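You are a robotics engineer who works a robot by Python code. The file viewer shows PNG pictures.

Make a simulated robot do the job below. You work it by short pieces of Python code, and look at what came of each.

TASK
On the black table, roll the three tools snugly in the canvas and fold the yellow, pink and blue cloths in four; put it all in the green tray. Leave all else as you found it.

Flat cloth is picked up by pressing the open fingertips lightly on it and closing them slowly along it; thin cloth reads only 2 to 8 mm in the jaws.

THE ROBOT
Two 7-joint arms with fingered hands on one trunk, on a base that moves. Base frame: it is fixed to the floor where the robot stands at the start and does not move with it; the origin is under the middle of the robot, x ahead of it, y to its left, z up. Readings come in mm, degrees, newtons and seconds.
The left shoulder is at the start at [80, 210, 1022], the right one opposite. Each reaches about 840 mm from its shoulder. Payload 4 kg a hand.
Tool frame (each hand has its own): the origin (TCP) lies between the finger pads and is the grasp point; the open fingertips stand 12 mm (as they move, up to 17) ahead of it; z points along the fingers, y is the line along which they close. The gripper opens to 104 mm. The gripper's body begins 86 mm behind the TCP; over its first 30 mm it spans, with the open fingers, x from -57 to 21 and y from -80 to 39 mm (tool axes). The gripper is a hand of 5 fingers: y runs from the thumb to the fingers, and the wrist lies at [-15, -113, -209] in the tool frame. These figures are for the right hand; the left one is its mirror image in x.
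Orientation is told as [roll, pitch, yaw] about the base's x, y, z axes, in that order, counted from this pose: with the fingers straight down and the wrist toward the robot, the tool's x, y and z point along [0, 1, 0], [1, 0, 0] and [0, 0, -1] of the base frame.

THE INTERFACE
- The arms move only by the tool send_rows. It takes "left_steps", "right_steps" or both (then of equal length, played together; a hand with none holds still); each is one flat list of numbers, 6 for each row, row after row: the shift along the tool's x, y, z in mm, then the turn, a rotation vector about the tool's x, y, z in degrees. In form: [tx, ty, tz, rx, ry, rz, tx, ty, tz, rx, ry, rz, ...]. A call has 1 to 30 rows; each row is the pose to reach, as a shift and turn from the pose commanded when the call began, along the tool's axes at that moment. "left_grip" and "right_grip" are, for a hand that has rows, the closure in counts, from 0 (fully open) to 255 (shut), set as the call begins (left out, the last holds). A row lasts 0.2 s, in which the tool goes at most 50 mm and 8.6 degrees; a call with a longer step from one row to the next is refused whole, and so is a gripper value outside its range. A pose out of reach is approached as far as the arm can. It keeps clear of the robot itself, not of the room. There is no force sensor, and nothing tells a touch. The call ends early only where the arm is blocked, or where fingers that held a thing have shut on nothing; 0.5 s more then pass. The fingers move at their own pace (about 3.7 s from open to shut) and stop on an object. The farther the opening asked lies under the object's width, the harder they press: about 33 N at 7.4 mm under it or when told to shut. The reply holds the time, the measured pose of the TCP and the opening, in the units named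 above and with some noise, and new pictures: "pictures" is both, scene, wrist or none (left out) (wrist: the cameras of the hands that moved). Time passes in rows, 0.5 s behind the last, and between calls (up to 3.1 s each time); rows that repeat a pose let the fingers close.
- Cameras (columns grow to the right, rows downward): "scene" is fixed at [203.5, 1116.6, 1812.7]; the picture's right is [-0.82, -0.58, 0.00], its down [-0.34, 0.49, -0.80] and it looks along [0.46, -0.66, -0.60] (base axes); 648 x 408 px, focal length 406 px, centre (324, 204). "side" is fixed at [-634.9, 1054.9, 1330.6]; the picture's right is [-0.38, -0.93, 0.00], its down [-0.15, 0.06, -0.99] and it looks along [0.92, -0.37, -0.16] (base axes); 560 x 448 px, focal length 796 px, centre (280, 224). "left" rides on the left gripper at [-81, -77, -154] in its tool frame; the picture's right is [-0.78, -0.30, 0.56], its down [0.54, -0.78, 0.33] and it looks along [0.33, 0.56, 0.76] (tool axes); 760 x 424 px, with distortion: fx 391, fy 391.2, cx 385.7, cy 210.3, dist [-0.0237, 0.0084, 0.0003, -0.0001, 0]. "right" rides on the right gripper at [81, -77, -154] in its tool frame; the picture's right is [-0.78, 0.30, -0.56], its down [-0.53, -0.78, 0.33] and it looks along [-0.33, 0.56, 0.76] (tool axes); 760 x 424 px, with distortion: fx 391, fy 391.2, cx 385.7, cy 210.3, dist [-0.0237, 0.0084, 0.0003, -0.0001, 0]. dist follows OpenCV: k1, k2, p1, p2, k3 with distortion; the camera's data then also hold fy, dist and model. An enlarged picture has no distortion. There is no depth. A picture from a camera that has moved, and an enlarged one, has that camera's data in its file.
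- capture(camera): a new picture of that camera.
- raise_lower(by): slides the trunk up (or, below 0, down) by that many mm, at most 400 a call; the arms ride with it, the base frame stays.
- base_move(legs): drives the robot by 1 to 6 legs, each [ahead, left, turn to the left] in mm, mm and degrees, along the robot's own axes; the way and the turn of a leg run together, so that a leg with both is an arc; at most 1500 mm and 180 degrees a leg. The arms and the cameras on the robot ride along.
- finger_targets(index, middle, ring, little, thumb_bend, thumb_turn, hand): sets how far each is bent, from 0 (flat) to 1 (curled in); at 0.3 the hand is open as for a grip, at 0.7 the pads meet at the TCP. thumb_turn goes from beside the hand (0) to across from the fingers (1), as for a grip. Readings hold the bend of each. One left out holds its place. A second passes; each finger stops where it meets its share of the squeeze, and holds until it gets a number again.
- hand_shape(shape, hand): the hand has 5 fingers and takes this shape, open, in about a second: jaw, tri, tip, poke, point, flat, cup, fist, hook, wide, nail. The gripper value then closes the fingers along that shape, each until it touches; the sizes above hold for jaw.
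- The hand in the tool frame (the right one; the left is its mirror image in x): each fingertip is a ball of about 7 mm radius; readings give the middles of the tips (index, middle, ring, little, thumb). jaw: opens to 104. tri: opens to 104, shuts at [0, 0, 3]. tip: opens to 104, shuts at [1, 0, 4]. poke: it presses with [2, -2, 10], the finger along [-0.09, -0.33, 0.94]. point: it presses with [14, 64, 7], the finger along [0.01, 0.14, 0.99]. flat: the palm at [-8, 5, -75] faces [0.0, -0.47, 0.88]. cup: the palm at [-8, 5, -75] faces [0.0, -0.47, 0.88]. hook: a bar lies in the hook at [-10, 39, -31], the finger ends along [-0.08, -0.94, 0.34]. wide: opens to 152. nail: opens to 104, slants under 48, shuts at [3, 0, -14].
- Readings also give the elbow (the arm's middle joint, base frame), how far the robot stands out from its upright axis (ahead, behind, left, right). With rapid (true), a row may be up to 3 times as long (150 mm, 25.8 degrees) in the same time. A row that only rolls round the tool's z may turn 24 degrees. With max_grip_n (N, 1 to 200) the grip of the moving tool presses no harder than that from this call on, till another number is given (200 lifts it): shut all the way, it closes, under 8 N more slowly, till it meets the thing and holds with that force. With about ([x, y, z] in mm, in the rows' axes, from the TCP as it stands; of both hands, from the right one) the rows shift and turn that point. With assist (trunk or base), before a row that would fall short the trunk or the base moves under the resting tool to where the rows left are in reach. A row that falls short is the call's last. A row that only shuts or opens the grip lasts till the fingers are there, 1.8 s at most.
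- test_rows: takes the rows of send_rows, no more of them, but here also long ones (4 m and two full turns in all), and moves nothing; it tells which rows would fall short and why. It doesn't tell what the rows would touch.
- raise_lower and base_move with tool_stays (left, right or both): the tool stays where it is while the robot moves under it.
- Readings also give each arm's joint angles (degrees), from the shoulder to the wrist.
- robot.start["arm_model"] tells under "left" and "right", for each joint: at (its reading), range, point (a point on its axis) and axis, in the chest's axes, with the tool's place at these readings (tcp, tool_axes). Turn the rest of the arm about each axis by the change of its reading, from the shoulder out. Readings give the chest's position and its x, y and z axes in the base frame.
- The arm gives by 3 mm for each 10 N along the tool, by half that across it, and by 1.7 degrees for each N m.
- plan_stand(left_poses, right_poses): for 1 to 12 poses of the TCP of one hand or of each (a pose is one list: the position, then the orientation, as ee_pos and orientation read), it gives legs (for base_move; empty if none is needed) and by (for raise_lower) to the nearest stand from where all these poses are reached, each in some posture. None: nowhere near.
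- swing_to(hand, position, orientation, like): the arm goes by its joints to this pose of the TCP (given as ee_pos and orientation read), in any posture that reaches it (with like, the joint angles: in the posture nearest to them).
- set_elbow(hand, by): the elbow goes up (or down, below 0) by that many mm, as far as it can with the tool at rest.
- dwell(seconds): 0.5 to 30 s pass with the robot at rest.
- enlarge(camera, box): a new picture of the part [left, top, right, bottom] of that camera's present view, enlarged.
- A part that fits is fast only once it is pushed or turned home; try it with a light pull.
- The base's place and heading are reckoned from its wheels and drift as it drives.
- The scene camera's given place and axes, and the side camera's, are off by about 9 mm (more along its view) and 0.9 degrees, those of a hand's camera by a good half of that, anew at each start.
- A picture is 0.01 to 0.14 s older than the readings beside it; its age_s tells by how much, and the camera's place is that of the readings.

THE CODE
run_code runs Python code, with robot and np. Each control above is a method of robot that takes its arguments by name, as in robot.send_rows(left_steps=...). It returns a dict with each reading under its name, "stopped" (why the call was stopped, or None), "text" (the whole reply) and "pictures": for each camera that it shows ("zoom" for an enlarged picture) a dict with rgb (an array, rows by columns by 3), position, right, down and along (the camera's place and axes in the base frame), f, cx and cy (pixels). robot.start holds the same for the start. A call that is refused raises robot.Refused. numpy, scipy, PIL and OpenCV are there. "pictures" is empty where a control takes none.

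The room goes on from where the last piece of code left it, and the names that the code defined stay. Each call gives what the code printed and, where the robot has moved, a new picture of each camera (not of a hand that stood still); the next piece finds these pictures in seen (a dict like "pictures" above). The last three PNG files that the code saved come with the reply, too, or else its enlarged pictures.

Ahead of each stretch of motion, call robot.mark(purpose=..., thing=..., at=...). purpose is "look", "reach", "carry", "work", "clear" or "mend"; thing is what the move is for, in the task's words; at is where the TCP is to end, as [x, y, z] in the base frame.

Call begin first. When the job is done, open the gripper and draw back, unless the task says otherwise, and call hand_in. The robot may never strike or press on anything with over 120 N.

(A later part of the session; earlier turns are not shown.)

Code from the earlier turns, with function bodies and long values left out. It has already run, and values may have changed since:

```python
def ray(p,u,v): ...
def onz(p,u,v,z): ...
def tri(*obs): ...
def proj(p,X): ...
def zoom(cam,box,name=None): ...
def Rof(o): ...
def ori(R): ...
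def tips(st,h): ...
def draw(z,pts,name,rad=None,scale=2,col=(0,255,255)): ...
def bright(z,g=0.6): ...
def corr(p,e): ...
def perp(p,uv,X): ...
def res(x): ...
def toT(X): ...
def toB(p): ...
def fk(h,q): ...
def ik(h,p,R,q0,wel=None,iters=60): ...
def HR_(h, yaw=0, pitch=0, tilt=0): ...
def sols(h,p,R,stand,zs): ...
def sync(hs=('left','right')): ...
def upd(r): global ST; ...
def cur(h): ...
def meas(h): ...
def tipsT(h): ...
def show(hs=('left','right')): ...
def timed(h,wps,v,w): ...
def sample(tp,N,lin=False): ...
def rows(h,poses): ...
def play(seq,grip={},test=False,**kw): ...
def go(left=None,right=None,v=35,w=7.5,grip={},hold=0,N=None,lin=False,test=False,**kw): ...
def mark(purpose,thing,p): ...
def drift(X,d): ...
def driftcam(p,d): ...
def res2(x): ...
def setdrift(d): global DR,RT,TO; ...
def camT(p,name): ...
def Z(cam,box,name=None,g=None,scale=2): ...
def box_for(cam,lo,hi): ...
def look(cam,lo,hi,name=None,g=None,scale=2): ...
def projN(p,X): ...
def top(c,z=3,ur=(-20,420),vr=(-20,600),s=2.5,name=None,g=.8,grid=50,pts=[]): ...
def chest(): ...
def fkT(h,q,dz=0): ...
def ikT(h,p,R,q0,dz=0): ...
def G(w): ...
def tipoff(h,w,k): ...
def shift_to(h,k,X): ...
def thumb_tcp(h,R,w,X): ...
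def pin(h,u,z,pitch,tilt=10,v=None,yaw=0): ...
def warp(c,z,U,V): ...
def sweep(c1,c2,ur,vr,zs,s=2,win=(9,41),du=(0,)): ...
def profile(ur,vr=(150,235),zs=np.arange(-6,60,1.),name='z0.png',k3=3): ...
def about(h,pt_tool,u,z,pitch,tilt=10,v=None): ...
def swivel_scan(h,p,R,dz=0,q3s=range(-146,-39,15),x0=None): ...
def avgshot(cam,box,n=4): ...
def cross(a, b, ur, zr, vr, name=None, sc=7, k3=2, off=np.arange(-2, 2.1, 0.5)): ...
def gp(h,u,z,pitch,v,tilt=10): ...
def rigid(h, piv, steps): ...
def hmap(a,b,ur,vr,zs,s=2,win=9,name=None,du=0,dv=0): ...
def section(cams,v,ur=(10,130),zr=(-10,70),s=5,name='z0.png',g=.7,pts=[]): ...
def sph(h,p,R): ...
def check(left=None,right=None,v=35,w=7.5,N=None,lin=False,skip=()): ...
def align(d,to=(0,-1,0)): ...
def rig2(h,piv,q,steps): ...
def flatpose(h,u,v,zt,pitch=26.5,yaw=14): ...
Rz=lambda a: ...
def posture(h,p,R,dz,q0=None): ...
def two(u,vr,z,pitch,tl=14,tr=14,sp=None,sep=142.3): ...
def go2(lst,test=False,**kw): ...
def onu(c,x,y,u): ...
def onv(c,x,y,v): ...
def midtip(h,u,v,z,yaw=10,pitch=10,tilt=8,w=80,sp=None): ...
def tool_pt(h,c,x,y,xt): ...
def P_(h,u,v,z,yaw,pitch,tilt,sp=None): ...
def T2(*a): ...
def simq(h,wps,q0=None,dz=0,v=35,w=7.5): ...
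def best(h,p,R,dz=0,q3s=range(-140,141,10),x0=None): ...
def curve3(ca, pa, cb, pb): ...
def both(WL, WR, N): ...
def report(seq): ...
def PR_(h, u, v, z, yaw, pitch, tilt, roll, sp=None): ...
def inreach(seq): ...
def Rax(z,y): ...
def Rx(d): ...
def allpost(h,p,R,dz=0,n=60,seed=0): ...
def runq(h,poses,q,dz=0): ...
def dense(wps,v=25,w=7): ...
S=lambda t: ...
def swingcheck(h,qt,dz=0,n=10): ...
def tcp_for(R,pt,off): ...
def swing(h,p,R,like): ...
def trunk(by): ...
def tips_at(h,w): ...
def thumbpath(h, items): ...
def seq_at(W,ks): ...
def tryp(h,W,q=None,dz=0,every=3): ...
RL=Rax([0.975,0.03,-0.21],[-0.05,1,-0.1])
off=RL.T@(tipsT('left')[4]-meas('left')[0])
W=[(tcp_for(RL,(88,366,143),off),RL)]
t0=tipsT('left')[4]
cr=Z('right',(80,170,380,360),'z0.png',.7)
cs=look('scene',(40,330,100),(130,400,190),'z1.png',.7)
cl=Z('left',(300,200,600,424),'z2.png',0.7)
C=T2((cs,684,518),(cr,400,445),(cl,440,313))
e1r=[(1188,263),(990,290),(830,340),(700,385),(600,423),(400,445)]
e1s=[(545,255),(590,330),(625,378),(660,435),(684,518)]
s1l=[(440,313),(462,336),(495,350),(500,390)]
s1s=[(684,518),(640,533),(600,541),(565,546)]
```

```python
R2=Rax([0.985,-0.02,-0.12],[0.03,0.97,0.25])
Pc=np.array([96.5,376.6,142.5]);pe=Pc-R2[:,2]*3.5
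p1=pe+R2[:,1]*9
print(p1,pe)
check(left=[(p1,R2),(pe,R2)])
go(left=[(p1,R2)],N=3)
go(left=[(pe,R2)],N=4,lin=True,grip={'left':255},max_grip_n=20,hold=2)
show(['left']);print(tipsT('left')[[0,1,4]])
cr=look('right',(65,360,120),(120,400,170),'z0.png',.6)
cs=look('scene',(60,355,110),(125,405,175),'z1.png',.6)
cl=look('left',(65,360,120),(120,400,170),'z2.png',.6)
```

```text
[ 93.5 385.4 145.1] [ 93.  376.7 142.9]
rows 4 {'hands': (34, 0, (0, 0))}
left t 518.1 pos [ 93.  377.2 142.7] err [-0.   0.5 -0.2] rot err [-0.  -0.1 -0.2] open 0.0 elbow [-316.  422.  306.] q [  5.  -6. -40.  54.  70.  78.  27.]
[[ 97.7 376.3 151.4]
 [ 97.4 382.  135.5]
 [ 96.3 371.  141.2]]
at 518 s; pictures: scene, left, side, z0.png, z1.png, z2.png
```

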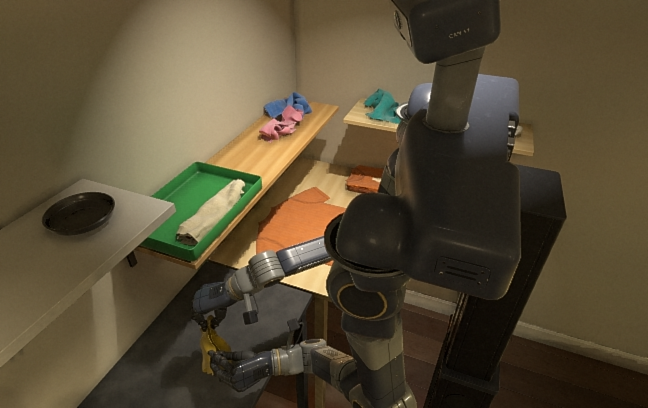

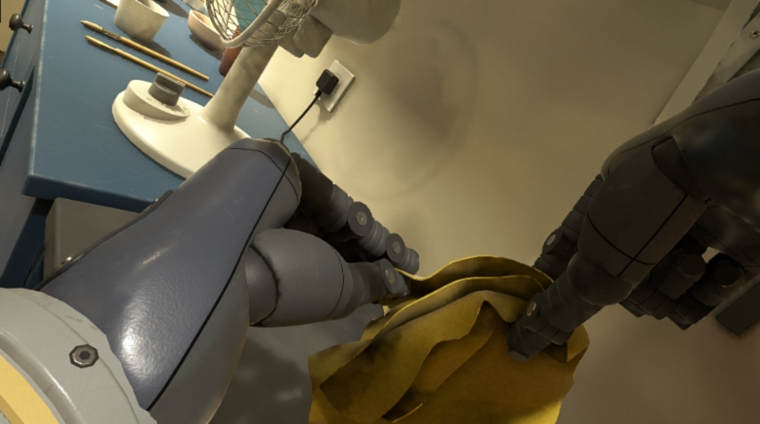

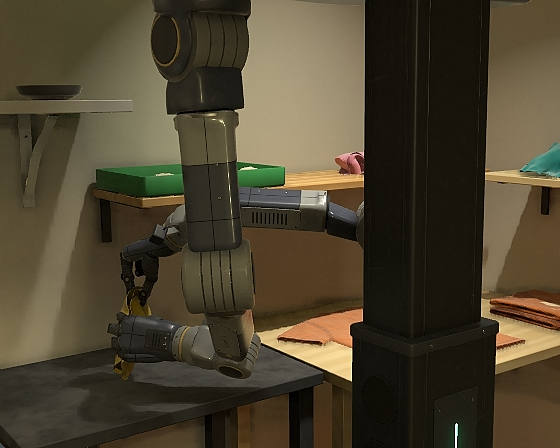

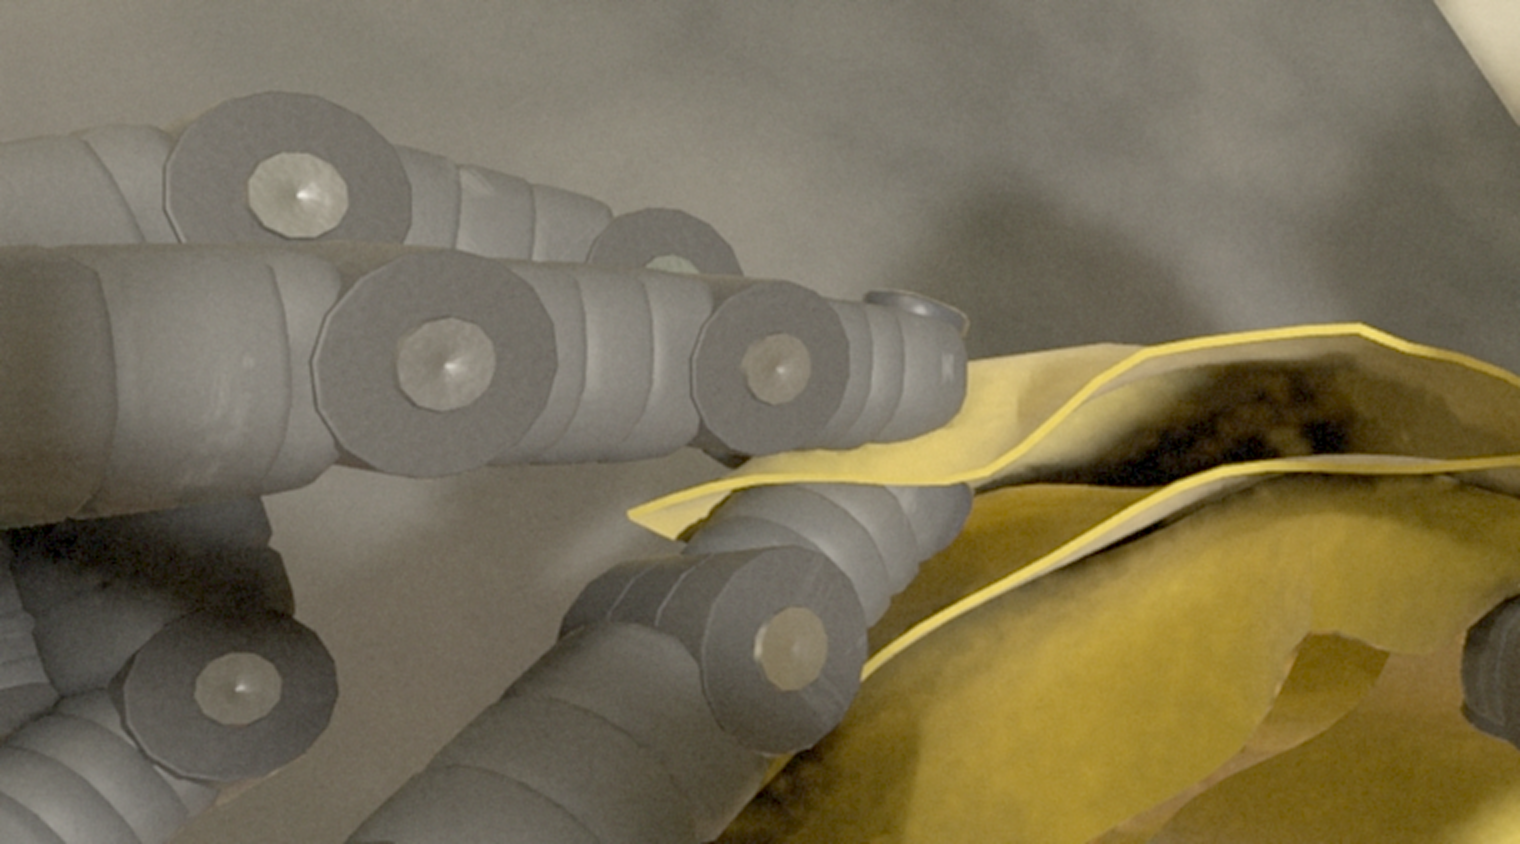

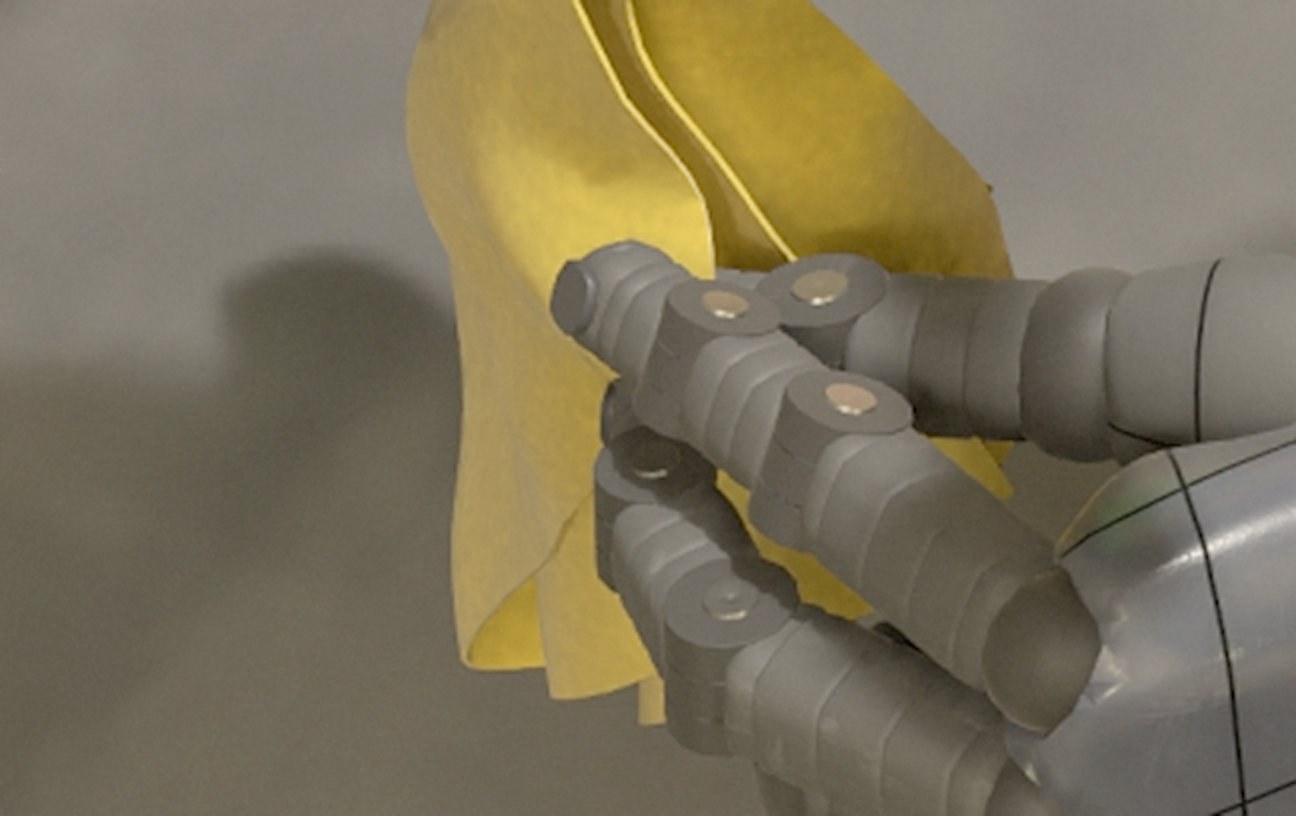

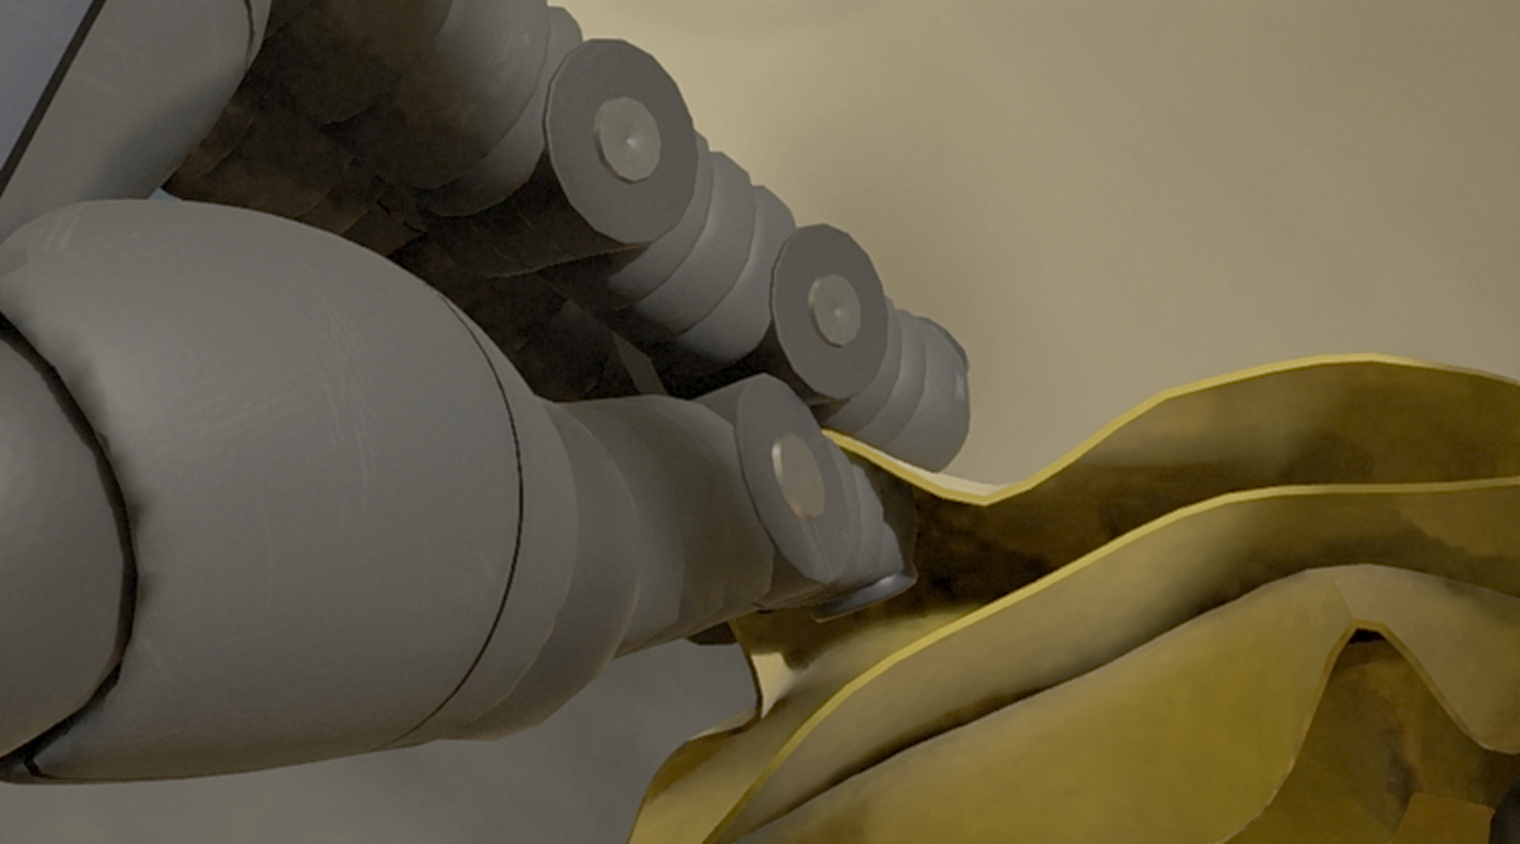

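```python
WR=[P_('right',135,318,195,29,13,-5),P_('right',110,280,230,22,15,3),P_('right',55,170,240,5,20,18),P_('right',0,70,230,-15,24,30)]
WL=[(cur('left')[0],cur('left')[1]),(cur('left')[0]+[-3,3,5],cur('left')[1]),P_('left',80,370,230,-55,8,75),P_('left',65,320,335,-15,12,48),P_('left',60,275,400,8,12,28)]
for h,W in (('right',WR),('left',WL)):
    o,mm,me=tryp(h,W);print(h,mm,me);[print(x) for x in o[2::4]];print(o[-1])
o,_,_=tryp('right',WR);qq=o[-1][1]
for y,p_,t in ((-45,20,60),(-30,20,60),(-55,15,60)):
    m=runq('right',dense([WR[-1],P_('right',50,140,200,y,p_,t)]),np.array(qq));print(y,m[:4],m[4][-1].round())
```

```text
right 20 0.0
([114.0, 286.0, 228.0], [-17.0, 11.0, -29.0, 95.0, -15.0, -57.0, 27.0])
([70.0, 200.0, 239.0], [-10.0, -13.0, -19.0, 113.0, -11.0, -44.0, 24.0])
([24.0, 113.0, 237.0], [-9.0, -36.0, -5.0, 121.0, -1.0, -20.0, 22.0])
([0.0, 70.0, 230.0], [-10.0, -46.0, 1.0, 120.0, 4.0, -6.0, 26.0])
left 14 0.0
([84.0, 378.0, 186.0], [-2.0, -22.0, -18.0, 78.0, 54.0, 52.0, 26.0])
([80.0, 369.0, 233.0], [-15.0, -31.0, 2.0, 98.0, 47.0, 22.0, 32.0])
([72.0, 351.0, 281.0], [-21.0, -34.0, 14.0, 115.0, 43.0, -6.0, 27.0])
([66.0, 324.0, 328.0], [-28.0, -27.0, 28.0, 126.0, 40.0, -39.0, 24.0])
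([61.0, 293.0, 376.0], [-33.0, -5.0, 36.0, 133.0, 32.0, -75.0, 15.0])
([60.0, 275.0, 400.0], [-33.0, 10.0, 33.0, 133.0, 25.0, -93.0, 9.0])
-45 (22, np.float64(0.0), 74, 7) [ 23. -38. -29.  94.  12.  22.  28.]
-30 (22, np.float64(0.0), 180, 5) [-12. -31.  -6.  96.  15.  16.  38.]
-55 (20, np.float64(0.0), 25, 9) [ 40. -45. -37.  93.  10.  23.  25.]
at 518 s; pictures: none, as the robot has not moved
```

```python
pR,RR=cur('right');pL,RLc=cur('left')
WR=[(pR+[0,0,2],RR),P_('right',134,316,200,29,13,-5),P_('right',105,265,232,20,15,4),P_('right',50,160,240,4,20,18),P_('right',10,80,235,-10,23,27),P_('right',-5,55,230,-18,24,32)]
WL=[(pL,RLc),(pL+[-1,1,1],RLc),(pL+[-4,2,14],RLc),P_('left',80,372,225,-58,5,76),P_('left',65,325,335,-18,11,50),P_('left',60,275,400,8,12,28)]
seq=seq_at({'left':WL,'right':WR},[3,5,8,13,19,24]);report(seq);print(inreach(seq))
mark('mend','yellow cloth',(60,275,400))
play(seq,grip={'right':G(30)})
show(['left','right'])
```

```text
rows 24 span 77 286 {'hands': (51, 0, (11, 11)), 'rshelf': (17, 6, 7), 'rtray': (31, 5, 6)}
True
left t 525.2 pos [ 59.7 274.8 399.9] err [-0.3 -0.2 -0.1] rot err [ 0.  -0.   0.1] open 0.0 elbow [-244.  392.  304.] q [-26.   9.  25. 133.  25. -92.  11.]
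right t 525.2 pos [ -4.2  55.  230.5] err [0.8 0.  0.5] rot err [-0.1  0.1  0.2] open 30.8 elbow [-495.  -53.  417.] q [-11. -48.   3. 119.  15.  -4.  19.]
at 525 s; pictures: scene, right, left, side
```

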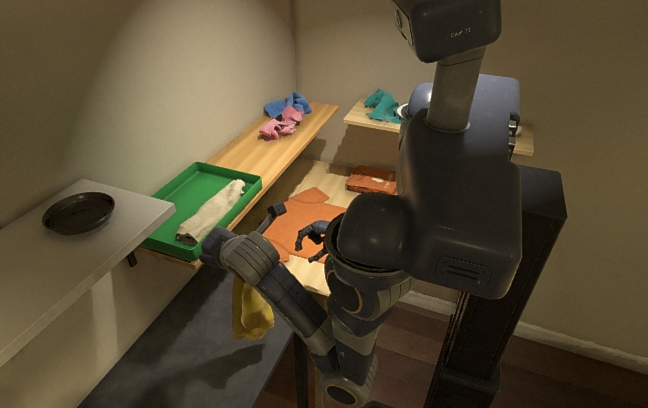

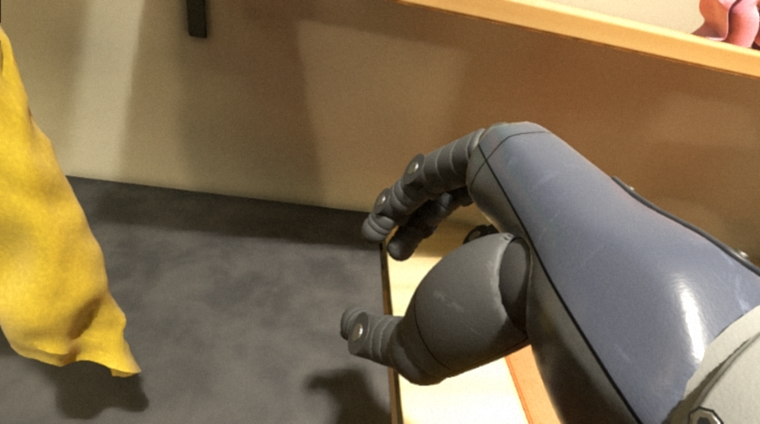

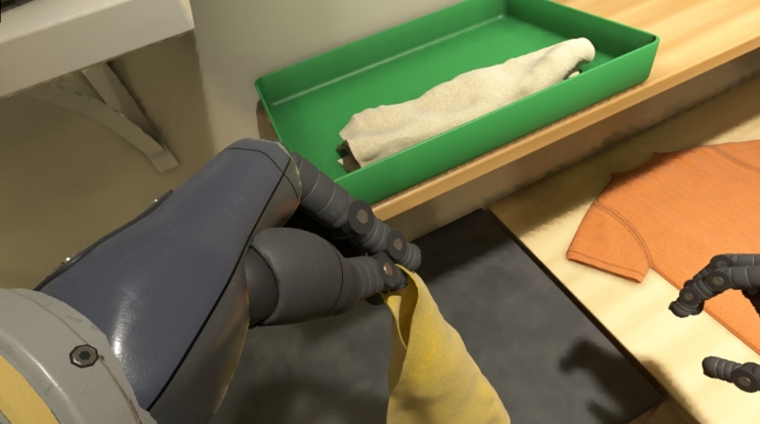

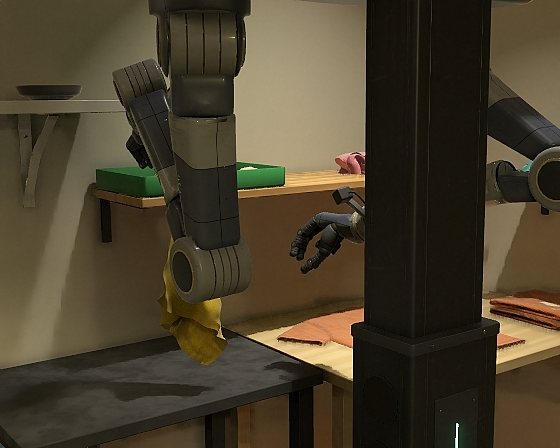

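```python
cs=look('scene',(-40,150,20),(160,380,330),'z0.png',.7)
cd=look('side',(-40,150,20),(160,380,300),'z1.png',.7)
cr=Z('right',(0,0,420,424),'z2.png',.9)
```

```text
at 529 s; pictures: z0.png, z1.png, z2.png
```

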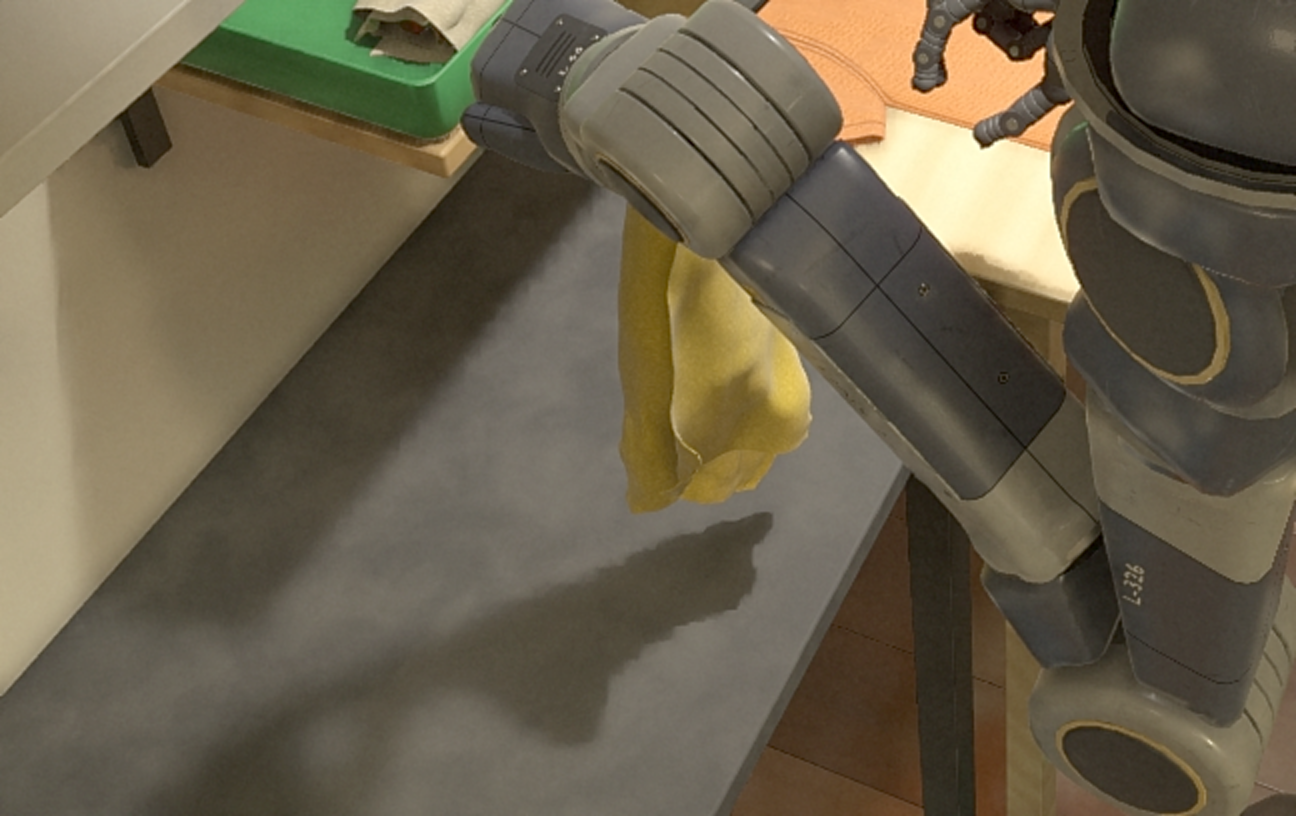

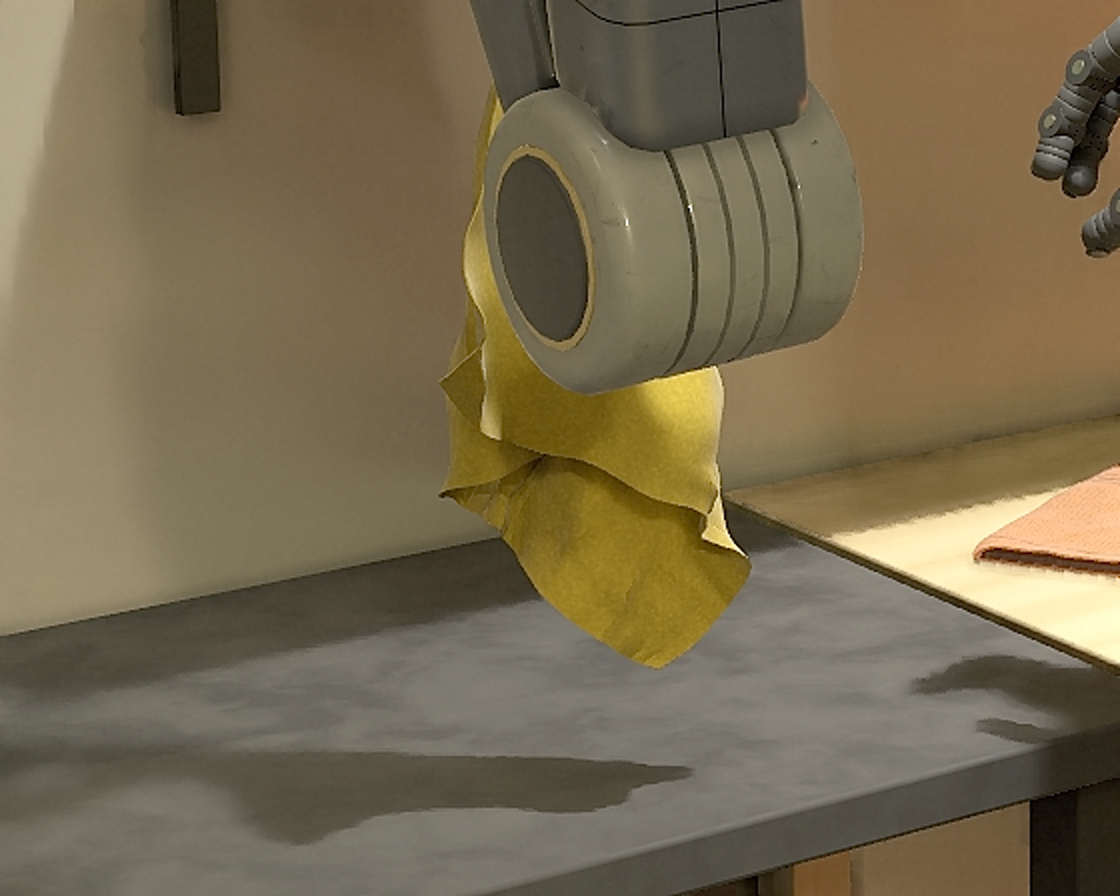

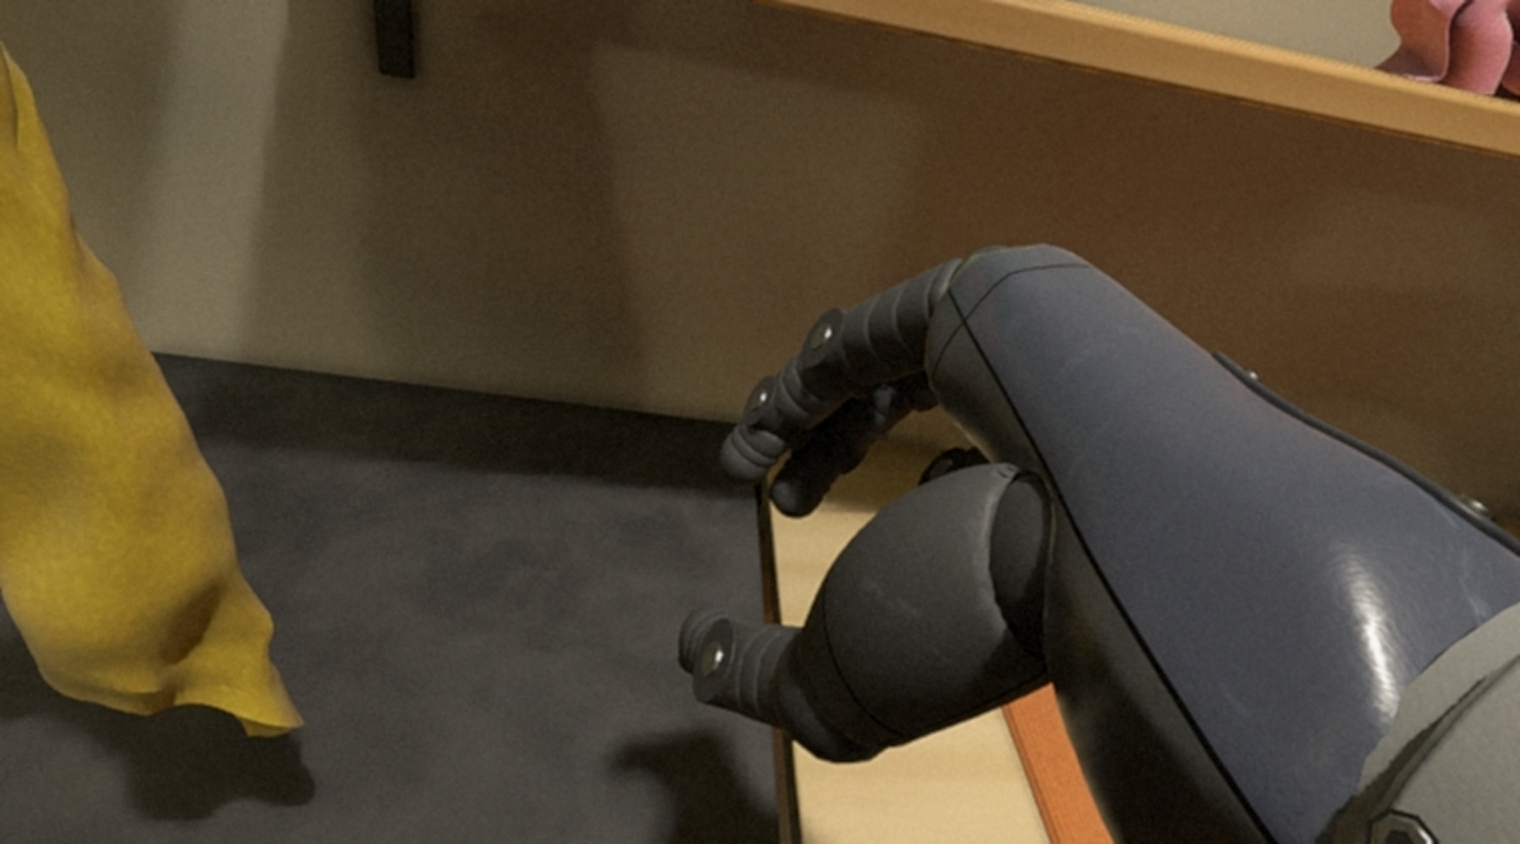

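```python
print('bottom',T2((cd,658,665),(cr,250,735)),T2((cd,750,565),(cr,302,725)))
print('front corner',T2((cd,482,432),(cs,700,463)))
print('back',T2((cd,440,495),(cs,632,512)),T2((cd,442,382),(cs,620,450)))
cs=look('scene',(0,180,40),(130,340,260),'z0.png',.7)
cd=look('side',(0,180,40),(130,340,260),'z1.png',.7)
cl=Z('left',(280,200,620,424),'z2.png',.8)
```

```text
bottom (array([ 57.2, 226.4,  48.8]), [0.9, 0.9]) (array([ 37.2, 193.5,  88.7]), [0.3, 0.3])
front corner (array([ 43.5, 300.5, 163.4]), [7.9, 7.9])
back (array([ 75.5, 311.4, 129.3]), [0.2, 0.2]) (array([ 80.3, 306.4, 173. ]), [0.2, 0.2])
at 533 s; pictures: z0.png, z1.png, z2.png
```

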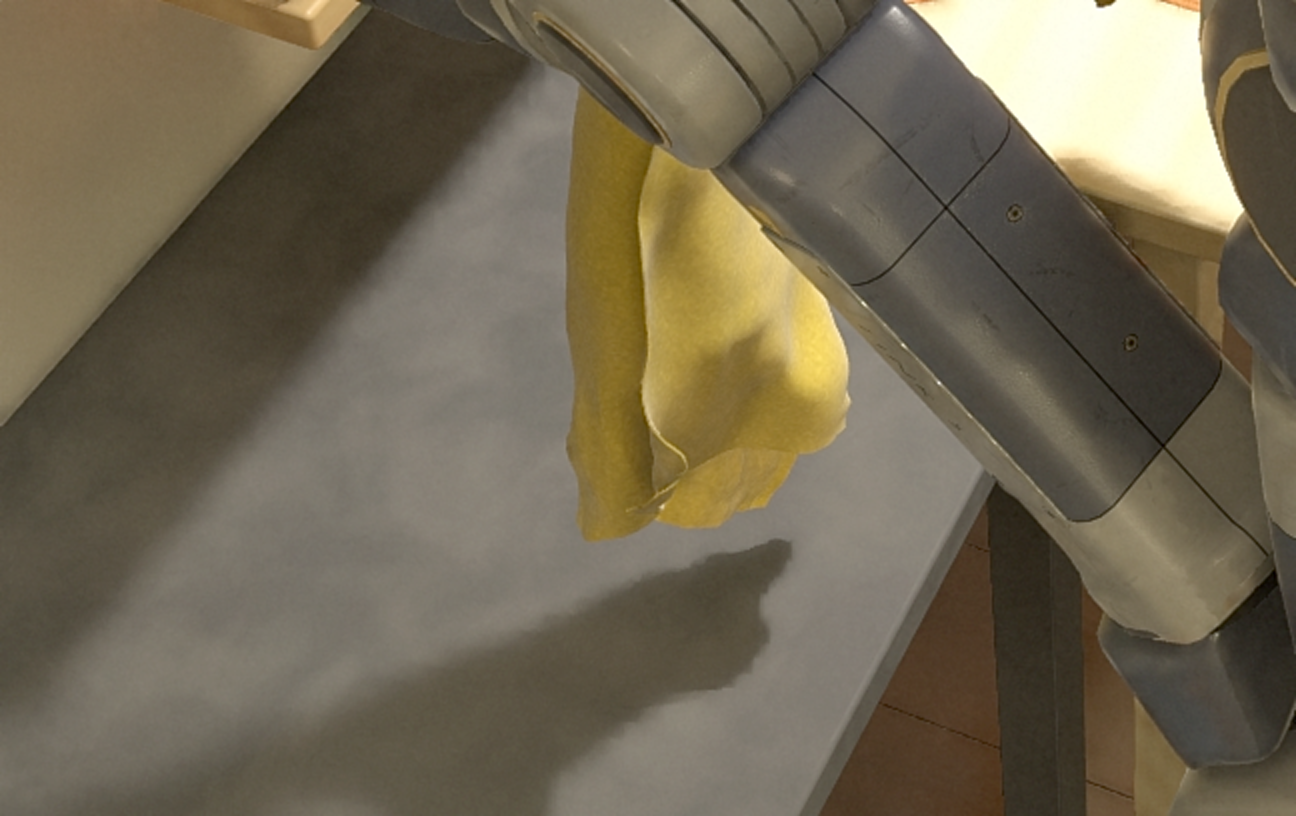

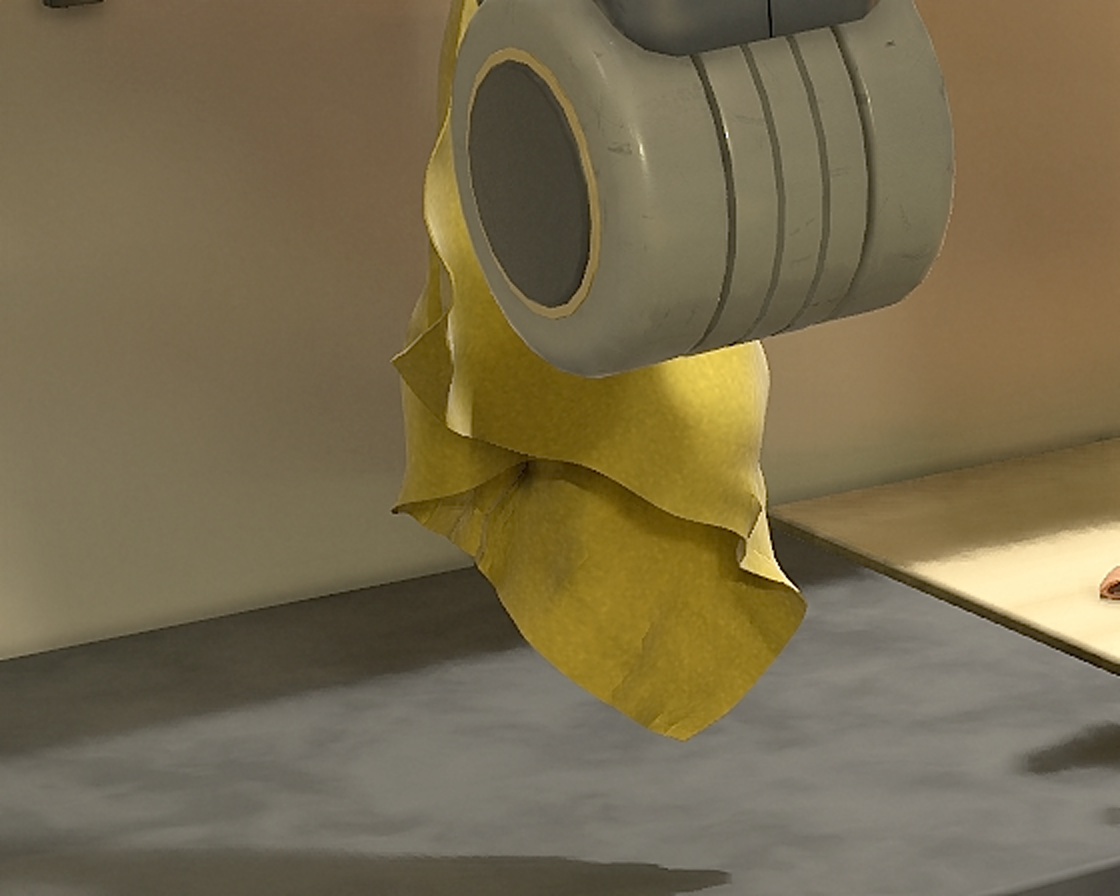

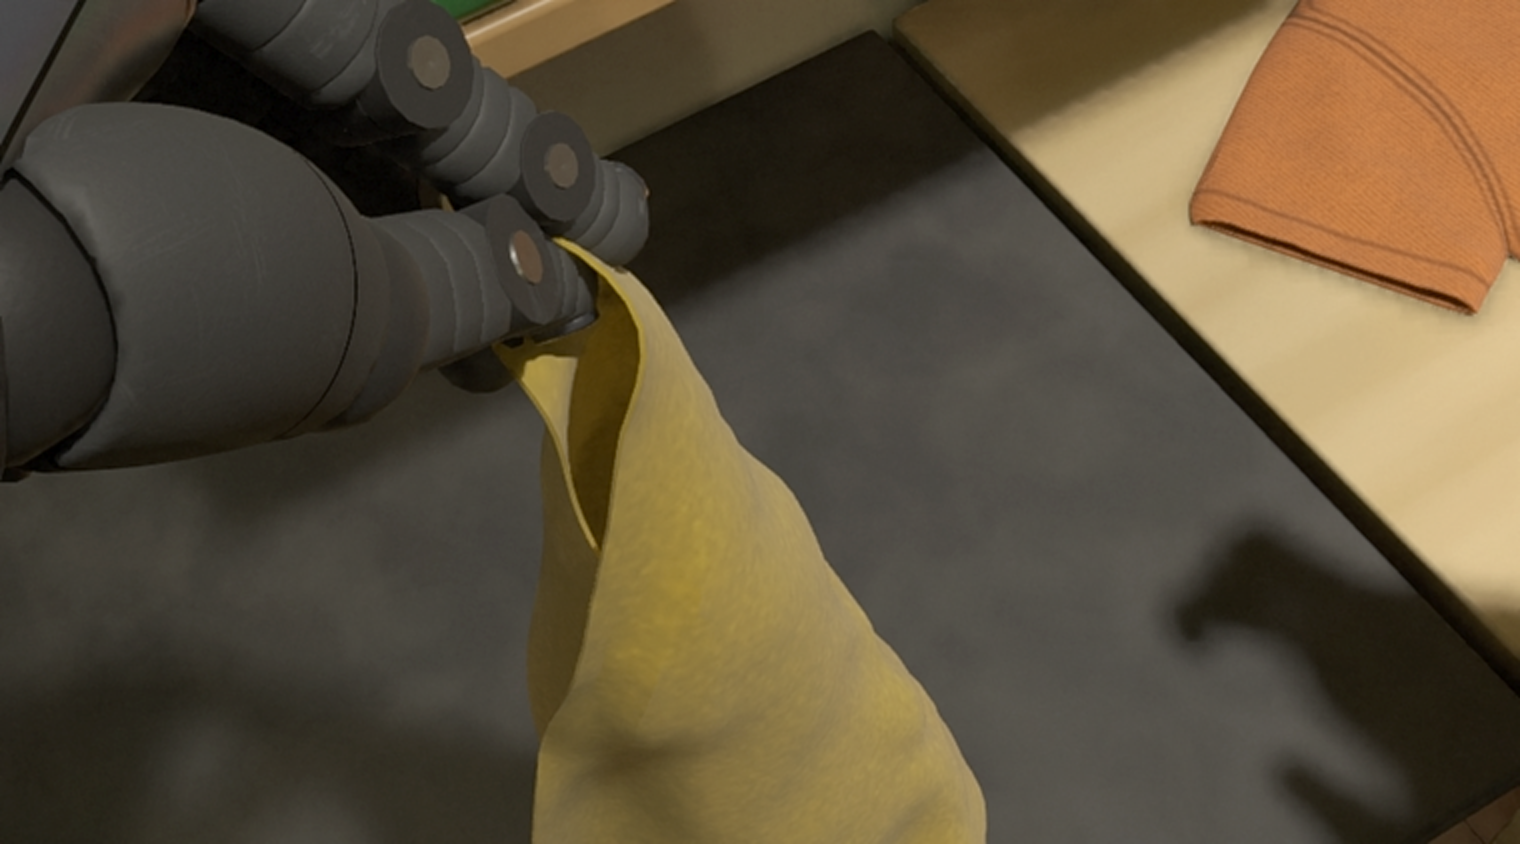

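```python
print(T2((cd,449,428),(cs,652,505)),T2((cd,449,428),(cs,688,464)))
es=[(650,150),(640,200),(645,320),(645,410),(670,440),(688,464),(665,495),(630,512)]
ed=[(447,115),(428,200),(450,270),(452,350),(448,428)]
for x in curve3(cd,ed,cs,es): print('e',x)
bd=[(449,428),(520,458),(580,466),(660,505),(750,535)]
bs=[(630,512),(665,495),(690,470),(730,450),(800,455),(835,440),(850,402)]
for x in curve3(cd,bd,cs,bs): print('b',x)
cs=look('scene',(20,260,120),(100,330,200),'z0.png',.7)
cd=look('side',(20,260,120),(100,330,200),'z1.png',.7)
```

```text
(array([ 47.2, 307.4, 159.9]), [0.4, 0.4]) (array([ 43.9, 299.7, 163.3]), [8.7, 8.7])
e [37.9, 309.7, 254.2, 0.0]
e [36.2, 317.3, 230.8, 0.0]
e [27.7, 315.3, 211.7, 0.0]
e [32.4, 313.0, 187.1, 0.1]
e [48.4, 306.7, 159.7, 0.0]
b [48.3, 306.5, 159.6, 0.1]
b [48.2, 283.6, 146.9, 0.0]
b [40.6, 267.9, 143.6, 0.1]
b [19.1, 253.6, 134.3, 0.0]
b [17.2, 224.6, 120.6, 0.1]
at 537 s; pictures: z0.png, z1.png
```

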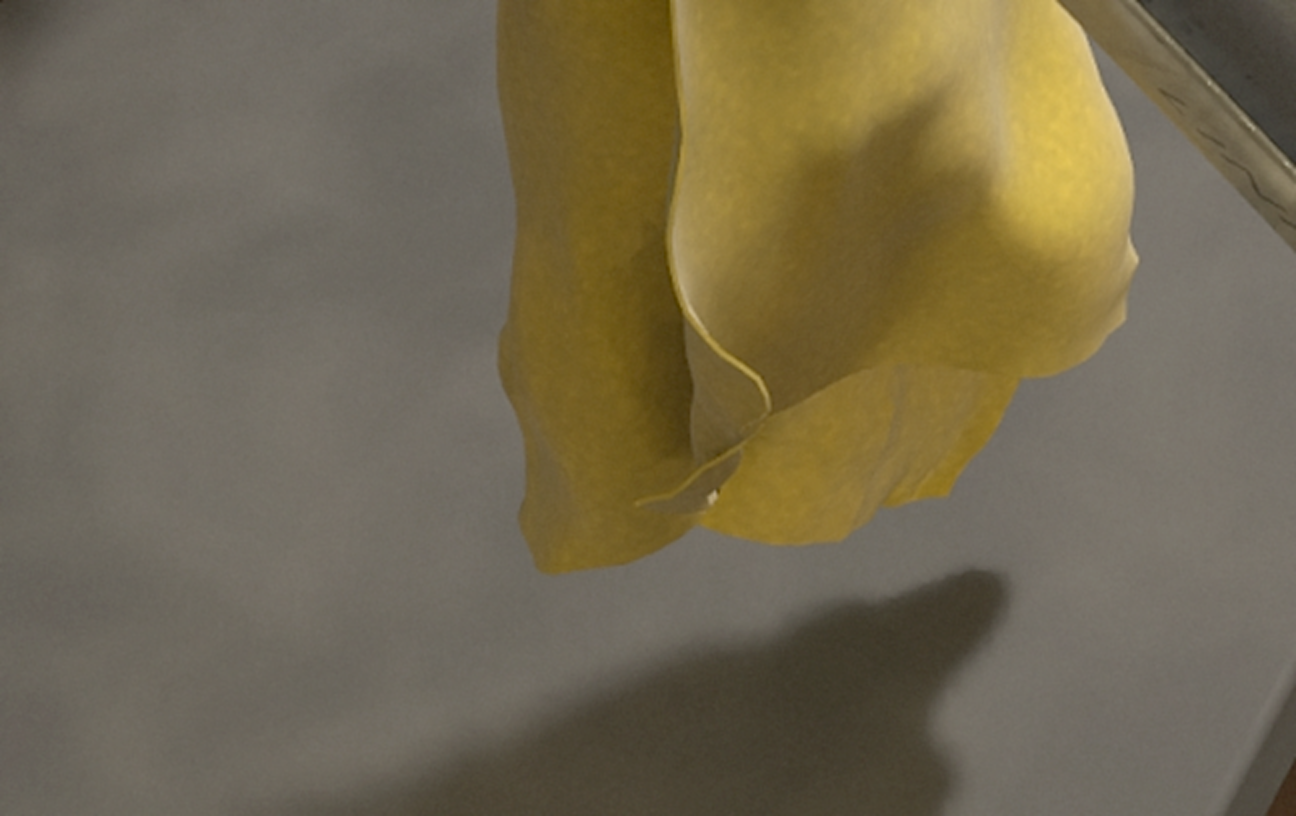

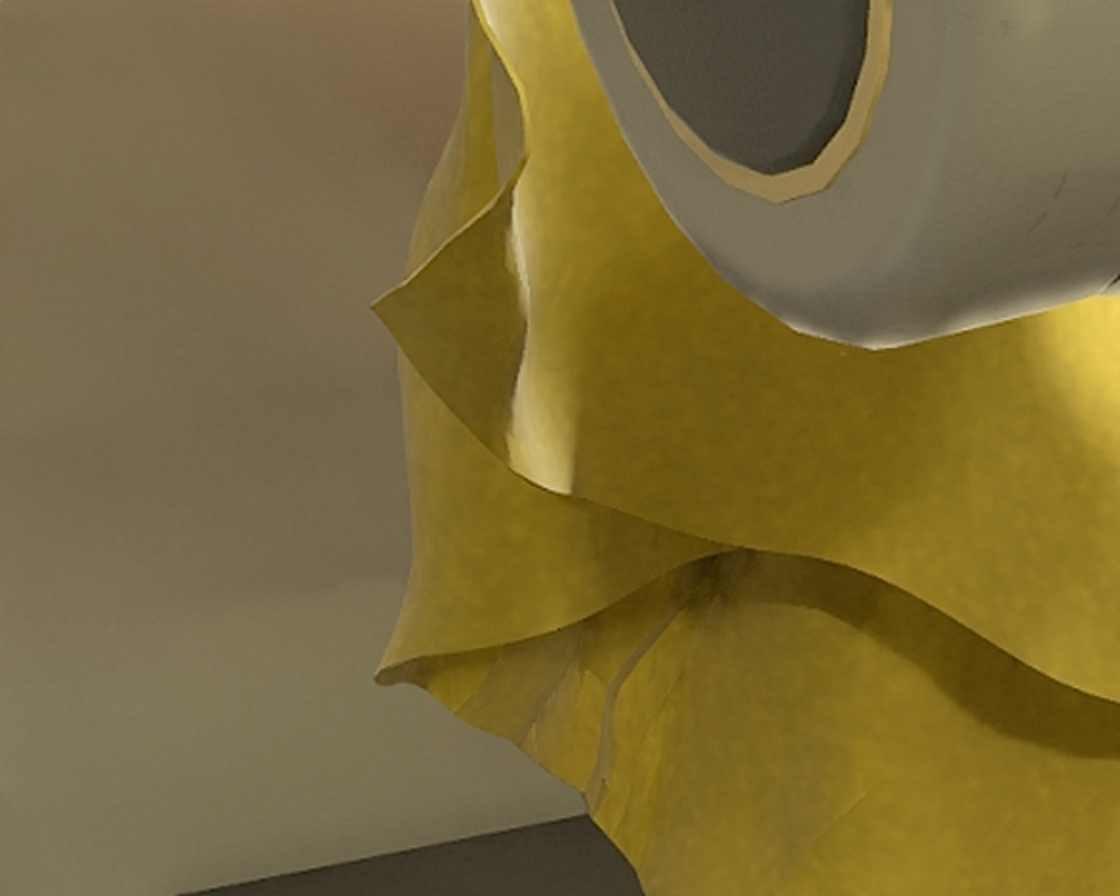

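```python
print('corner',T2((cd,373,305),(cs,635,503)))
ed=[(478,5),(523,90),(527,155),(510,190),(450,240),(373,305)]
es=[(672,230),(685,310),(720,350),(760,378),(770,412),(745,440),(700,468),(670,493),(635,503)]
for x in curve3(cd,ed,cs,es): print('e',x)
bd=[(440,395),(510,465),(570,494),(700,538)]
bs=[(635,503),(680,515),(712,505),(740,450),(780,410),(860,372)]
for x in curve3(cd,bd,cs,bs): print('b',x)
for u,v,z in ((80,200,400),(90,150,390),(110,150,380)):
  for y,p_,t in ((-80,5,28),(-100,0,28),(-100,-15,28),(-115,-10,28)):
    W=[P_('left',u,v,z,y,p_,t)];o,mm,me=tryp('left',W);print((u,v,z),(y,p_,t),mm,me,o[-1][1],fkT('left',np.array(o[-1][1]))[2][3].round())
```

```text
corner (array([ 43.3, 326.9, 184. ]), [0.2, 0.2])
e [16.9, 326.1, 224.0, 0.0]
e [43.4, 307.0, 206.4, 0.0]
e [23.4, 317.1, 204.1, 0.0]
e [26.0, 317.9, 199.6, 0.0]
e [32.8, 322.3, 193.1, 0.1]
e [43.3, 326.9, 184.0, 0.2]
b [42.4, 319.3, 172.2, 0.0]
b [42.4, 310.6, 162.5, 0.0]
b [44.9, 301.6, 157.0, 0.0]
b [47.5, 283.3, 148.1, 0.0]
(80, 200, 400) (-80, 5, 28) 2 0.0 [-77.0, 42.0, 29.0, 93.0, -80.0, -113.0, 97.0] [-233.  227.  368.]
(80, 200, 400) (-100, 0, 28) 2 0.0 [-82.0, 55.0, 46.0, 81.0, -93.0, -113.0, 113.0] [-246.  174.  419.]
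(80, 200, 400) (-100, -15, 28) 2 0.0 [-81.0, 53.0, 45.0, 93.0, -80.0, -113.0, 114.0] [-243.  181.  411.]
(80, 200, 400) (-115, -10, 28) 2 0.0 [-82.0, 63.0, 55.0, 80.0, -94.0, -113.0, 128.0] [-244.  150.  456.]
(90, 150, 390) (-80, 5, 28) 2 0.0 [-76.0, 47.0, 27.0, 80.0, -78.0, -113.0, 106.0] [-224.  209.  385.]
(90, 150, 390) (-100, 0, 28) 2 0.0 [-80.0, 61.0, 47.0, 68.0, -92.0, -113.0, 123.0] [-235.  157.  445.]
(90, 150, 390) (-100, -15, 28) 2 0.0 [-80.0, 56.0, 42.0, 81.0, -77.0, -113.0, 124.0] [-236.  173.  423.]
(90, 150, 390) (-115, -10, 28) 2 0.0 [-80.0, 67.0, 55.0, 66.0, -93.0, -113.0, 139.0] [-234.  141.  475.]
(110, 150, 380) (-80, 5, 28) 2 0.0 [-70.0, 46.0, 21.0, 77.0, -73.0, -113.0, 108.0] [-203.  219.  381.]
(110, 150, 380) (-100, 0, 28) 2 0.0 [-75.0, 60.0, 43.0, 64.0, -87.0, -113.0, 125.0] [-213.  165.  440.]
(110, 150, 380) (-100, -15, 28) 2 0.0 [-74.0, 55.0, 38.0, 78.0, -72.0, -113.0, 126.0] [-212.  181.  418.]
(110, 150, 380) (-115, -10, 28) 2 0.0 [-75.0, 66.0, 52.0, 62.0, -88.0, -113.0, 140.0] [-210.  148.  470.]
at 537 s; pictures: none, as the robot has not moved
```

```python
for u,v,z in ((60,275,400),(80,260,385)):
  for y,p_,t in ((8,12,-18),(8,20,-25),(50,20,-20),(90,25,-25),(110,25,-28),(130,25,-30)):
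    W=[P_('left',u,v,z,y,p_,t)];o,mm,me=tryp('left',W);print((u,v,z),(y,p_,t),mm,me,o[-1][1],fkT('left',np.array(o[-1][1]))[2][3].round(),end=' ');check(left=W)
```

```text
(60, 275, 400) (8, 12, -18) 9 0.0 [-43.0, 20.0, -2.0, 126.0, -41.0, -106.0, 6.0] [-205.  356.  314.] rows 7 {}
(60, 275, 400) (8, 20, -25) 11 0.0 [-49.0, 14.0, -4.0, 125.0, -54.0, -98.0, 11.0] [-231.  373.  307.] rows 8 {}
(60, 275, 400) (50, 20, -20) 10 0.0 [-29.0, 5.0, 17.0, 137.0, 16.0, -84.0, -35.0] [-263.  403.  303.] rows 8 {}
(60, 275, 400) (90, 25, -25) 10 0.0 [-14.0, 16.0, 27.0, 120.0, 61.0, -105.0, -73.0] [-205.  388.  310.] rows 11 {}
(60, 275, 400) (110, 25, -28) 2 0.0 [4.0, 23.0, 9.0, 107.0, 74.0, -113.0, -83.0] [-168.  416.  319.] rows 13 {}
(60, 275, 400) (130, 25, -30) 2 0.0 [24.0, 34.0, -21.0, 92.0, 92.0, -113.0, -91.0] [-131.  481.  344.] rows 15 {'l upper': (8, 14, 3)}
(80, 260, 385) (8, 12, -18) 14 0.0 [-43.0, 21.0, -1.0, 120.0, -40.0, -101.0, 9.0] [-201.  352.  316.] rows 7 {}
(80, 260, 385) (8, 20, -25) 13 0.0 [-49.0, 15.0, -3.0, 119.0, -53.0, -94.0, 15.0] [-227.  369.  308.] rows 8 {}
(80, 260, 385) (50, 20, -20) 14 0.0 [-31.0, 5.0, 15.0, 132.0, 14.0, -79.0, -34.0] [-264.  404.  303.] rows 8 {}
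(80, 260, 385) (90, 25, -25) 15 0.0 [-16.0, 16.0, 25.0, 115.0, 59.0, -100.0, -76.0] [-206.  386.  310.] rows 11 {}
(80, 260, 385) (110, 25, -28) 2 0.0 [-8.0, 25.0, 21.0, 102.0, 67.0, -113.0, -88.0] [-159.  390.  323.] rows 13 {}
(80, 260, 385) (130, 25, -30) 2 0.0 [16.0, 34.0, -14.0, 87.0, 86.0, -113.0, -95.0] [-123.  459.  344.] rows 15 {'l upper': (-12, 14, 3)}
at 537 s; pictures: none, as the robot has not moved
```

```python
mark('mend','yellow cloth',(70,265,392))
go(left=[P_('left',70,265,392,14,15,-22)],w=8.4)
show(['left'])
```

```text
left t 539.5 pos [ 70.  265.7 391.4] err [ 0.   0.7 -0.6] rot err [-0.  -0.1  0.1] open 0.0 elbow [-220.  370.  309.] q [-44.  16.  -3. 125. -42. -98.   5.]
at 540 s; pictures: scene, left, side
```

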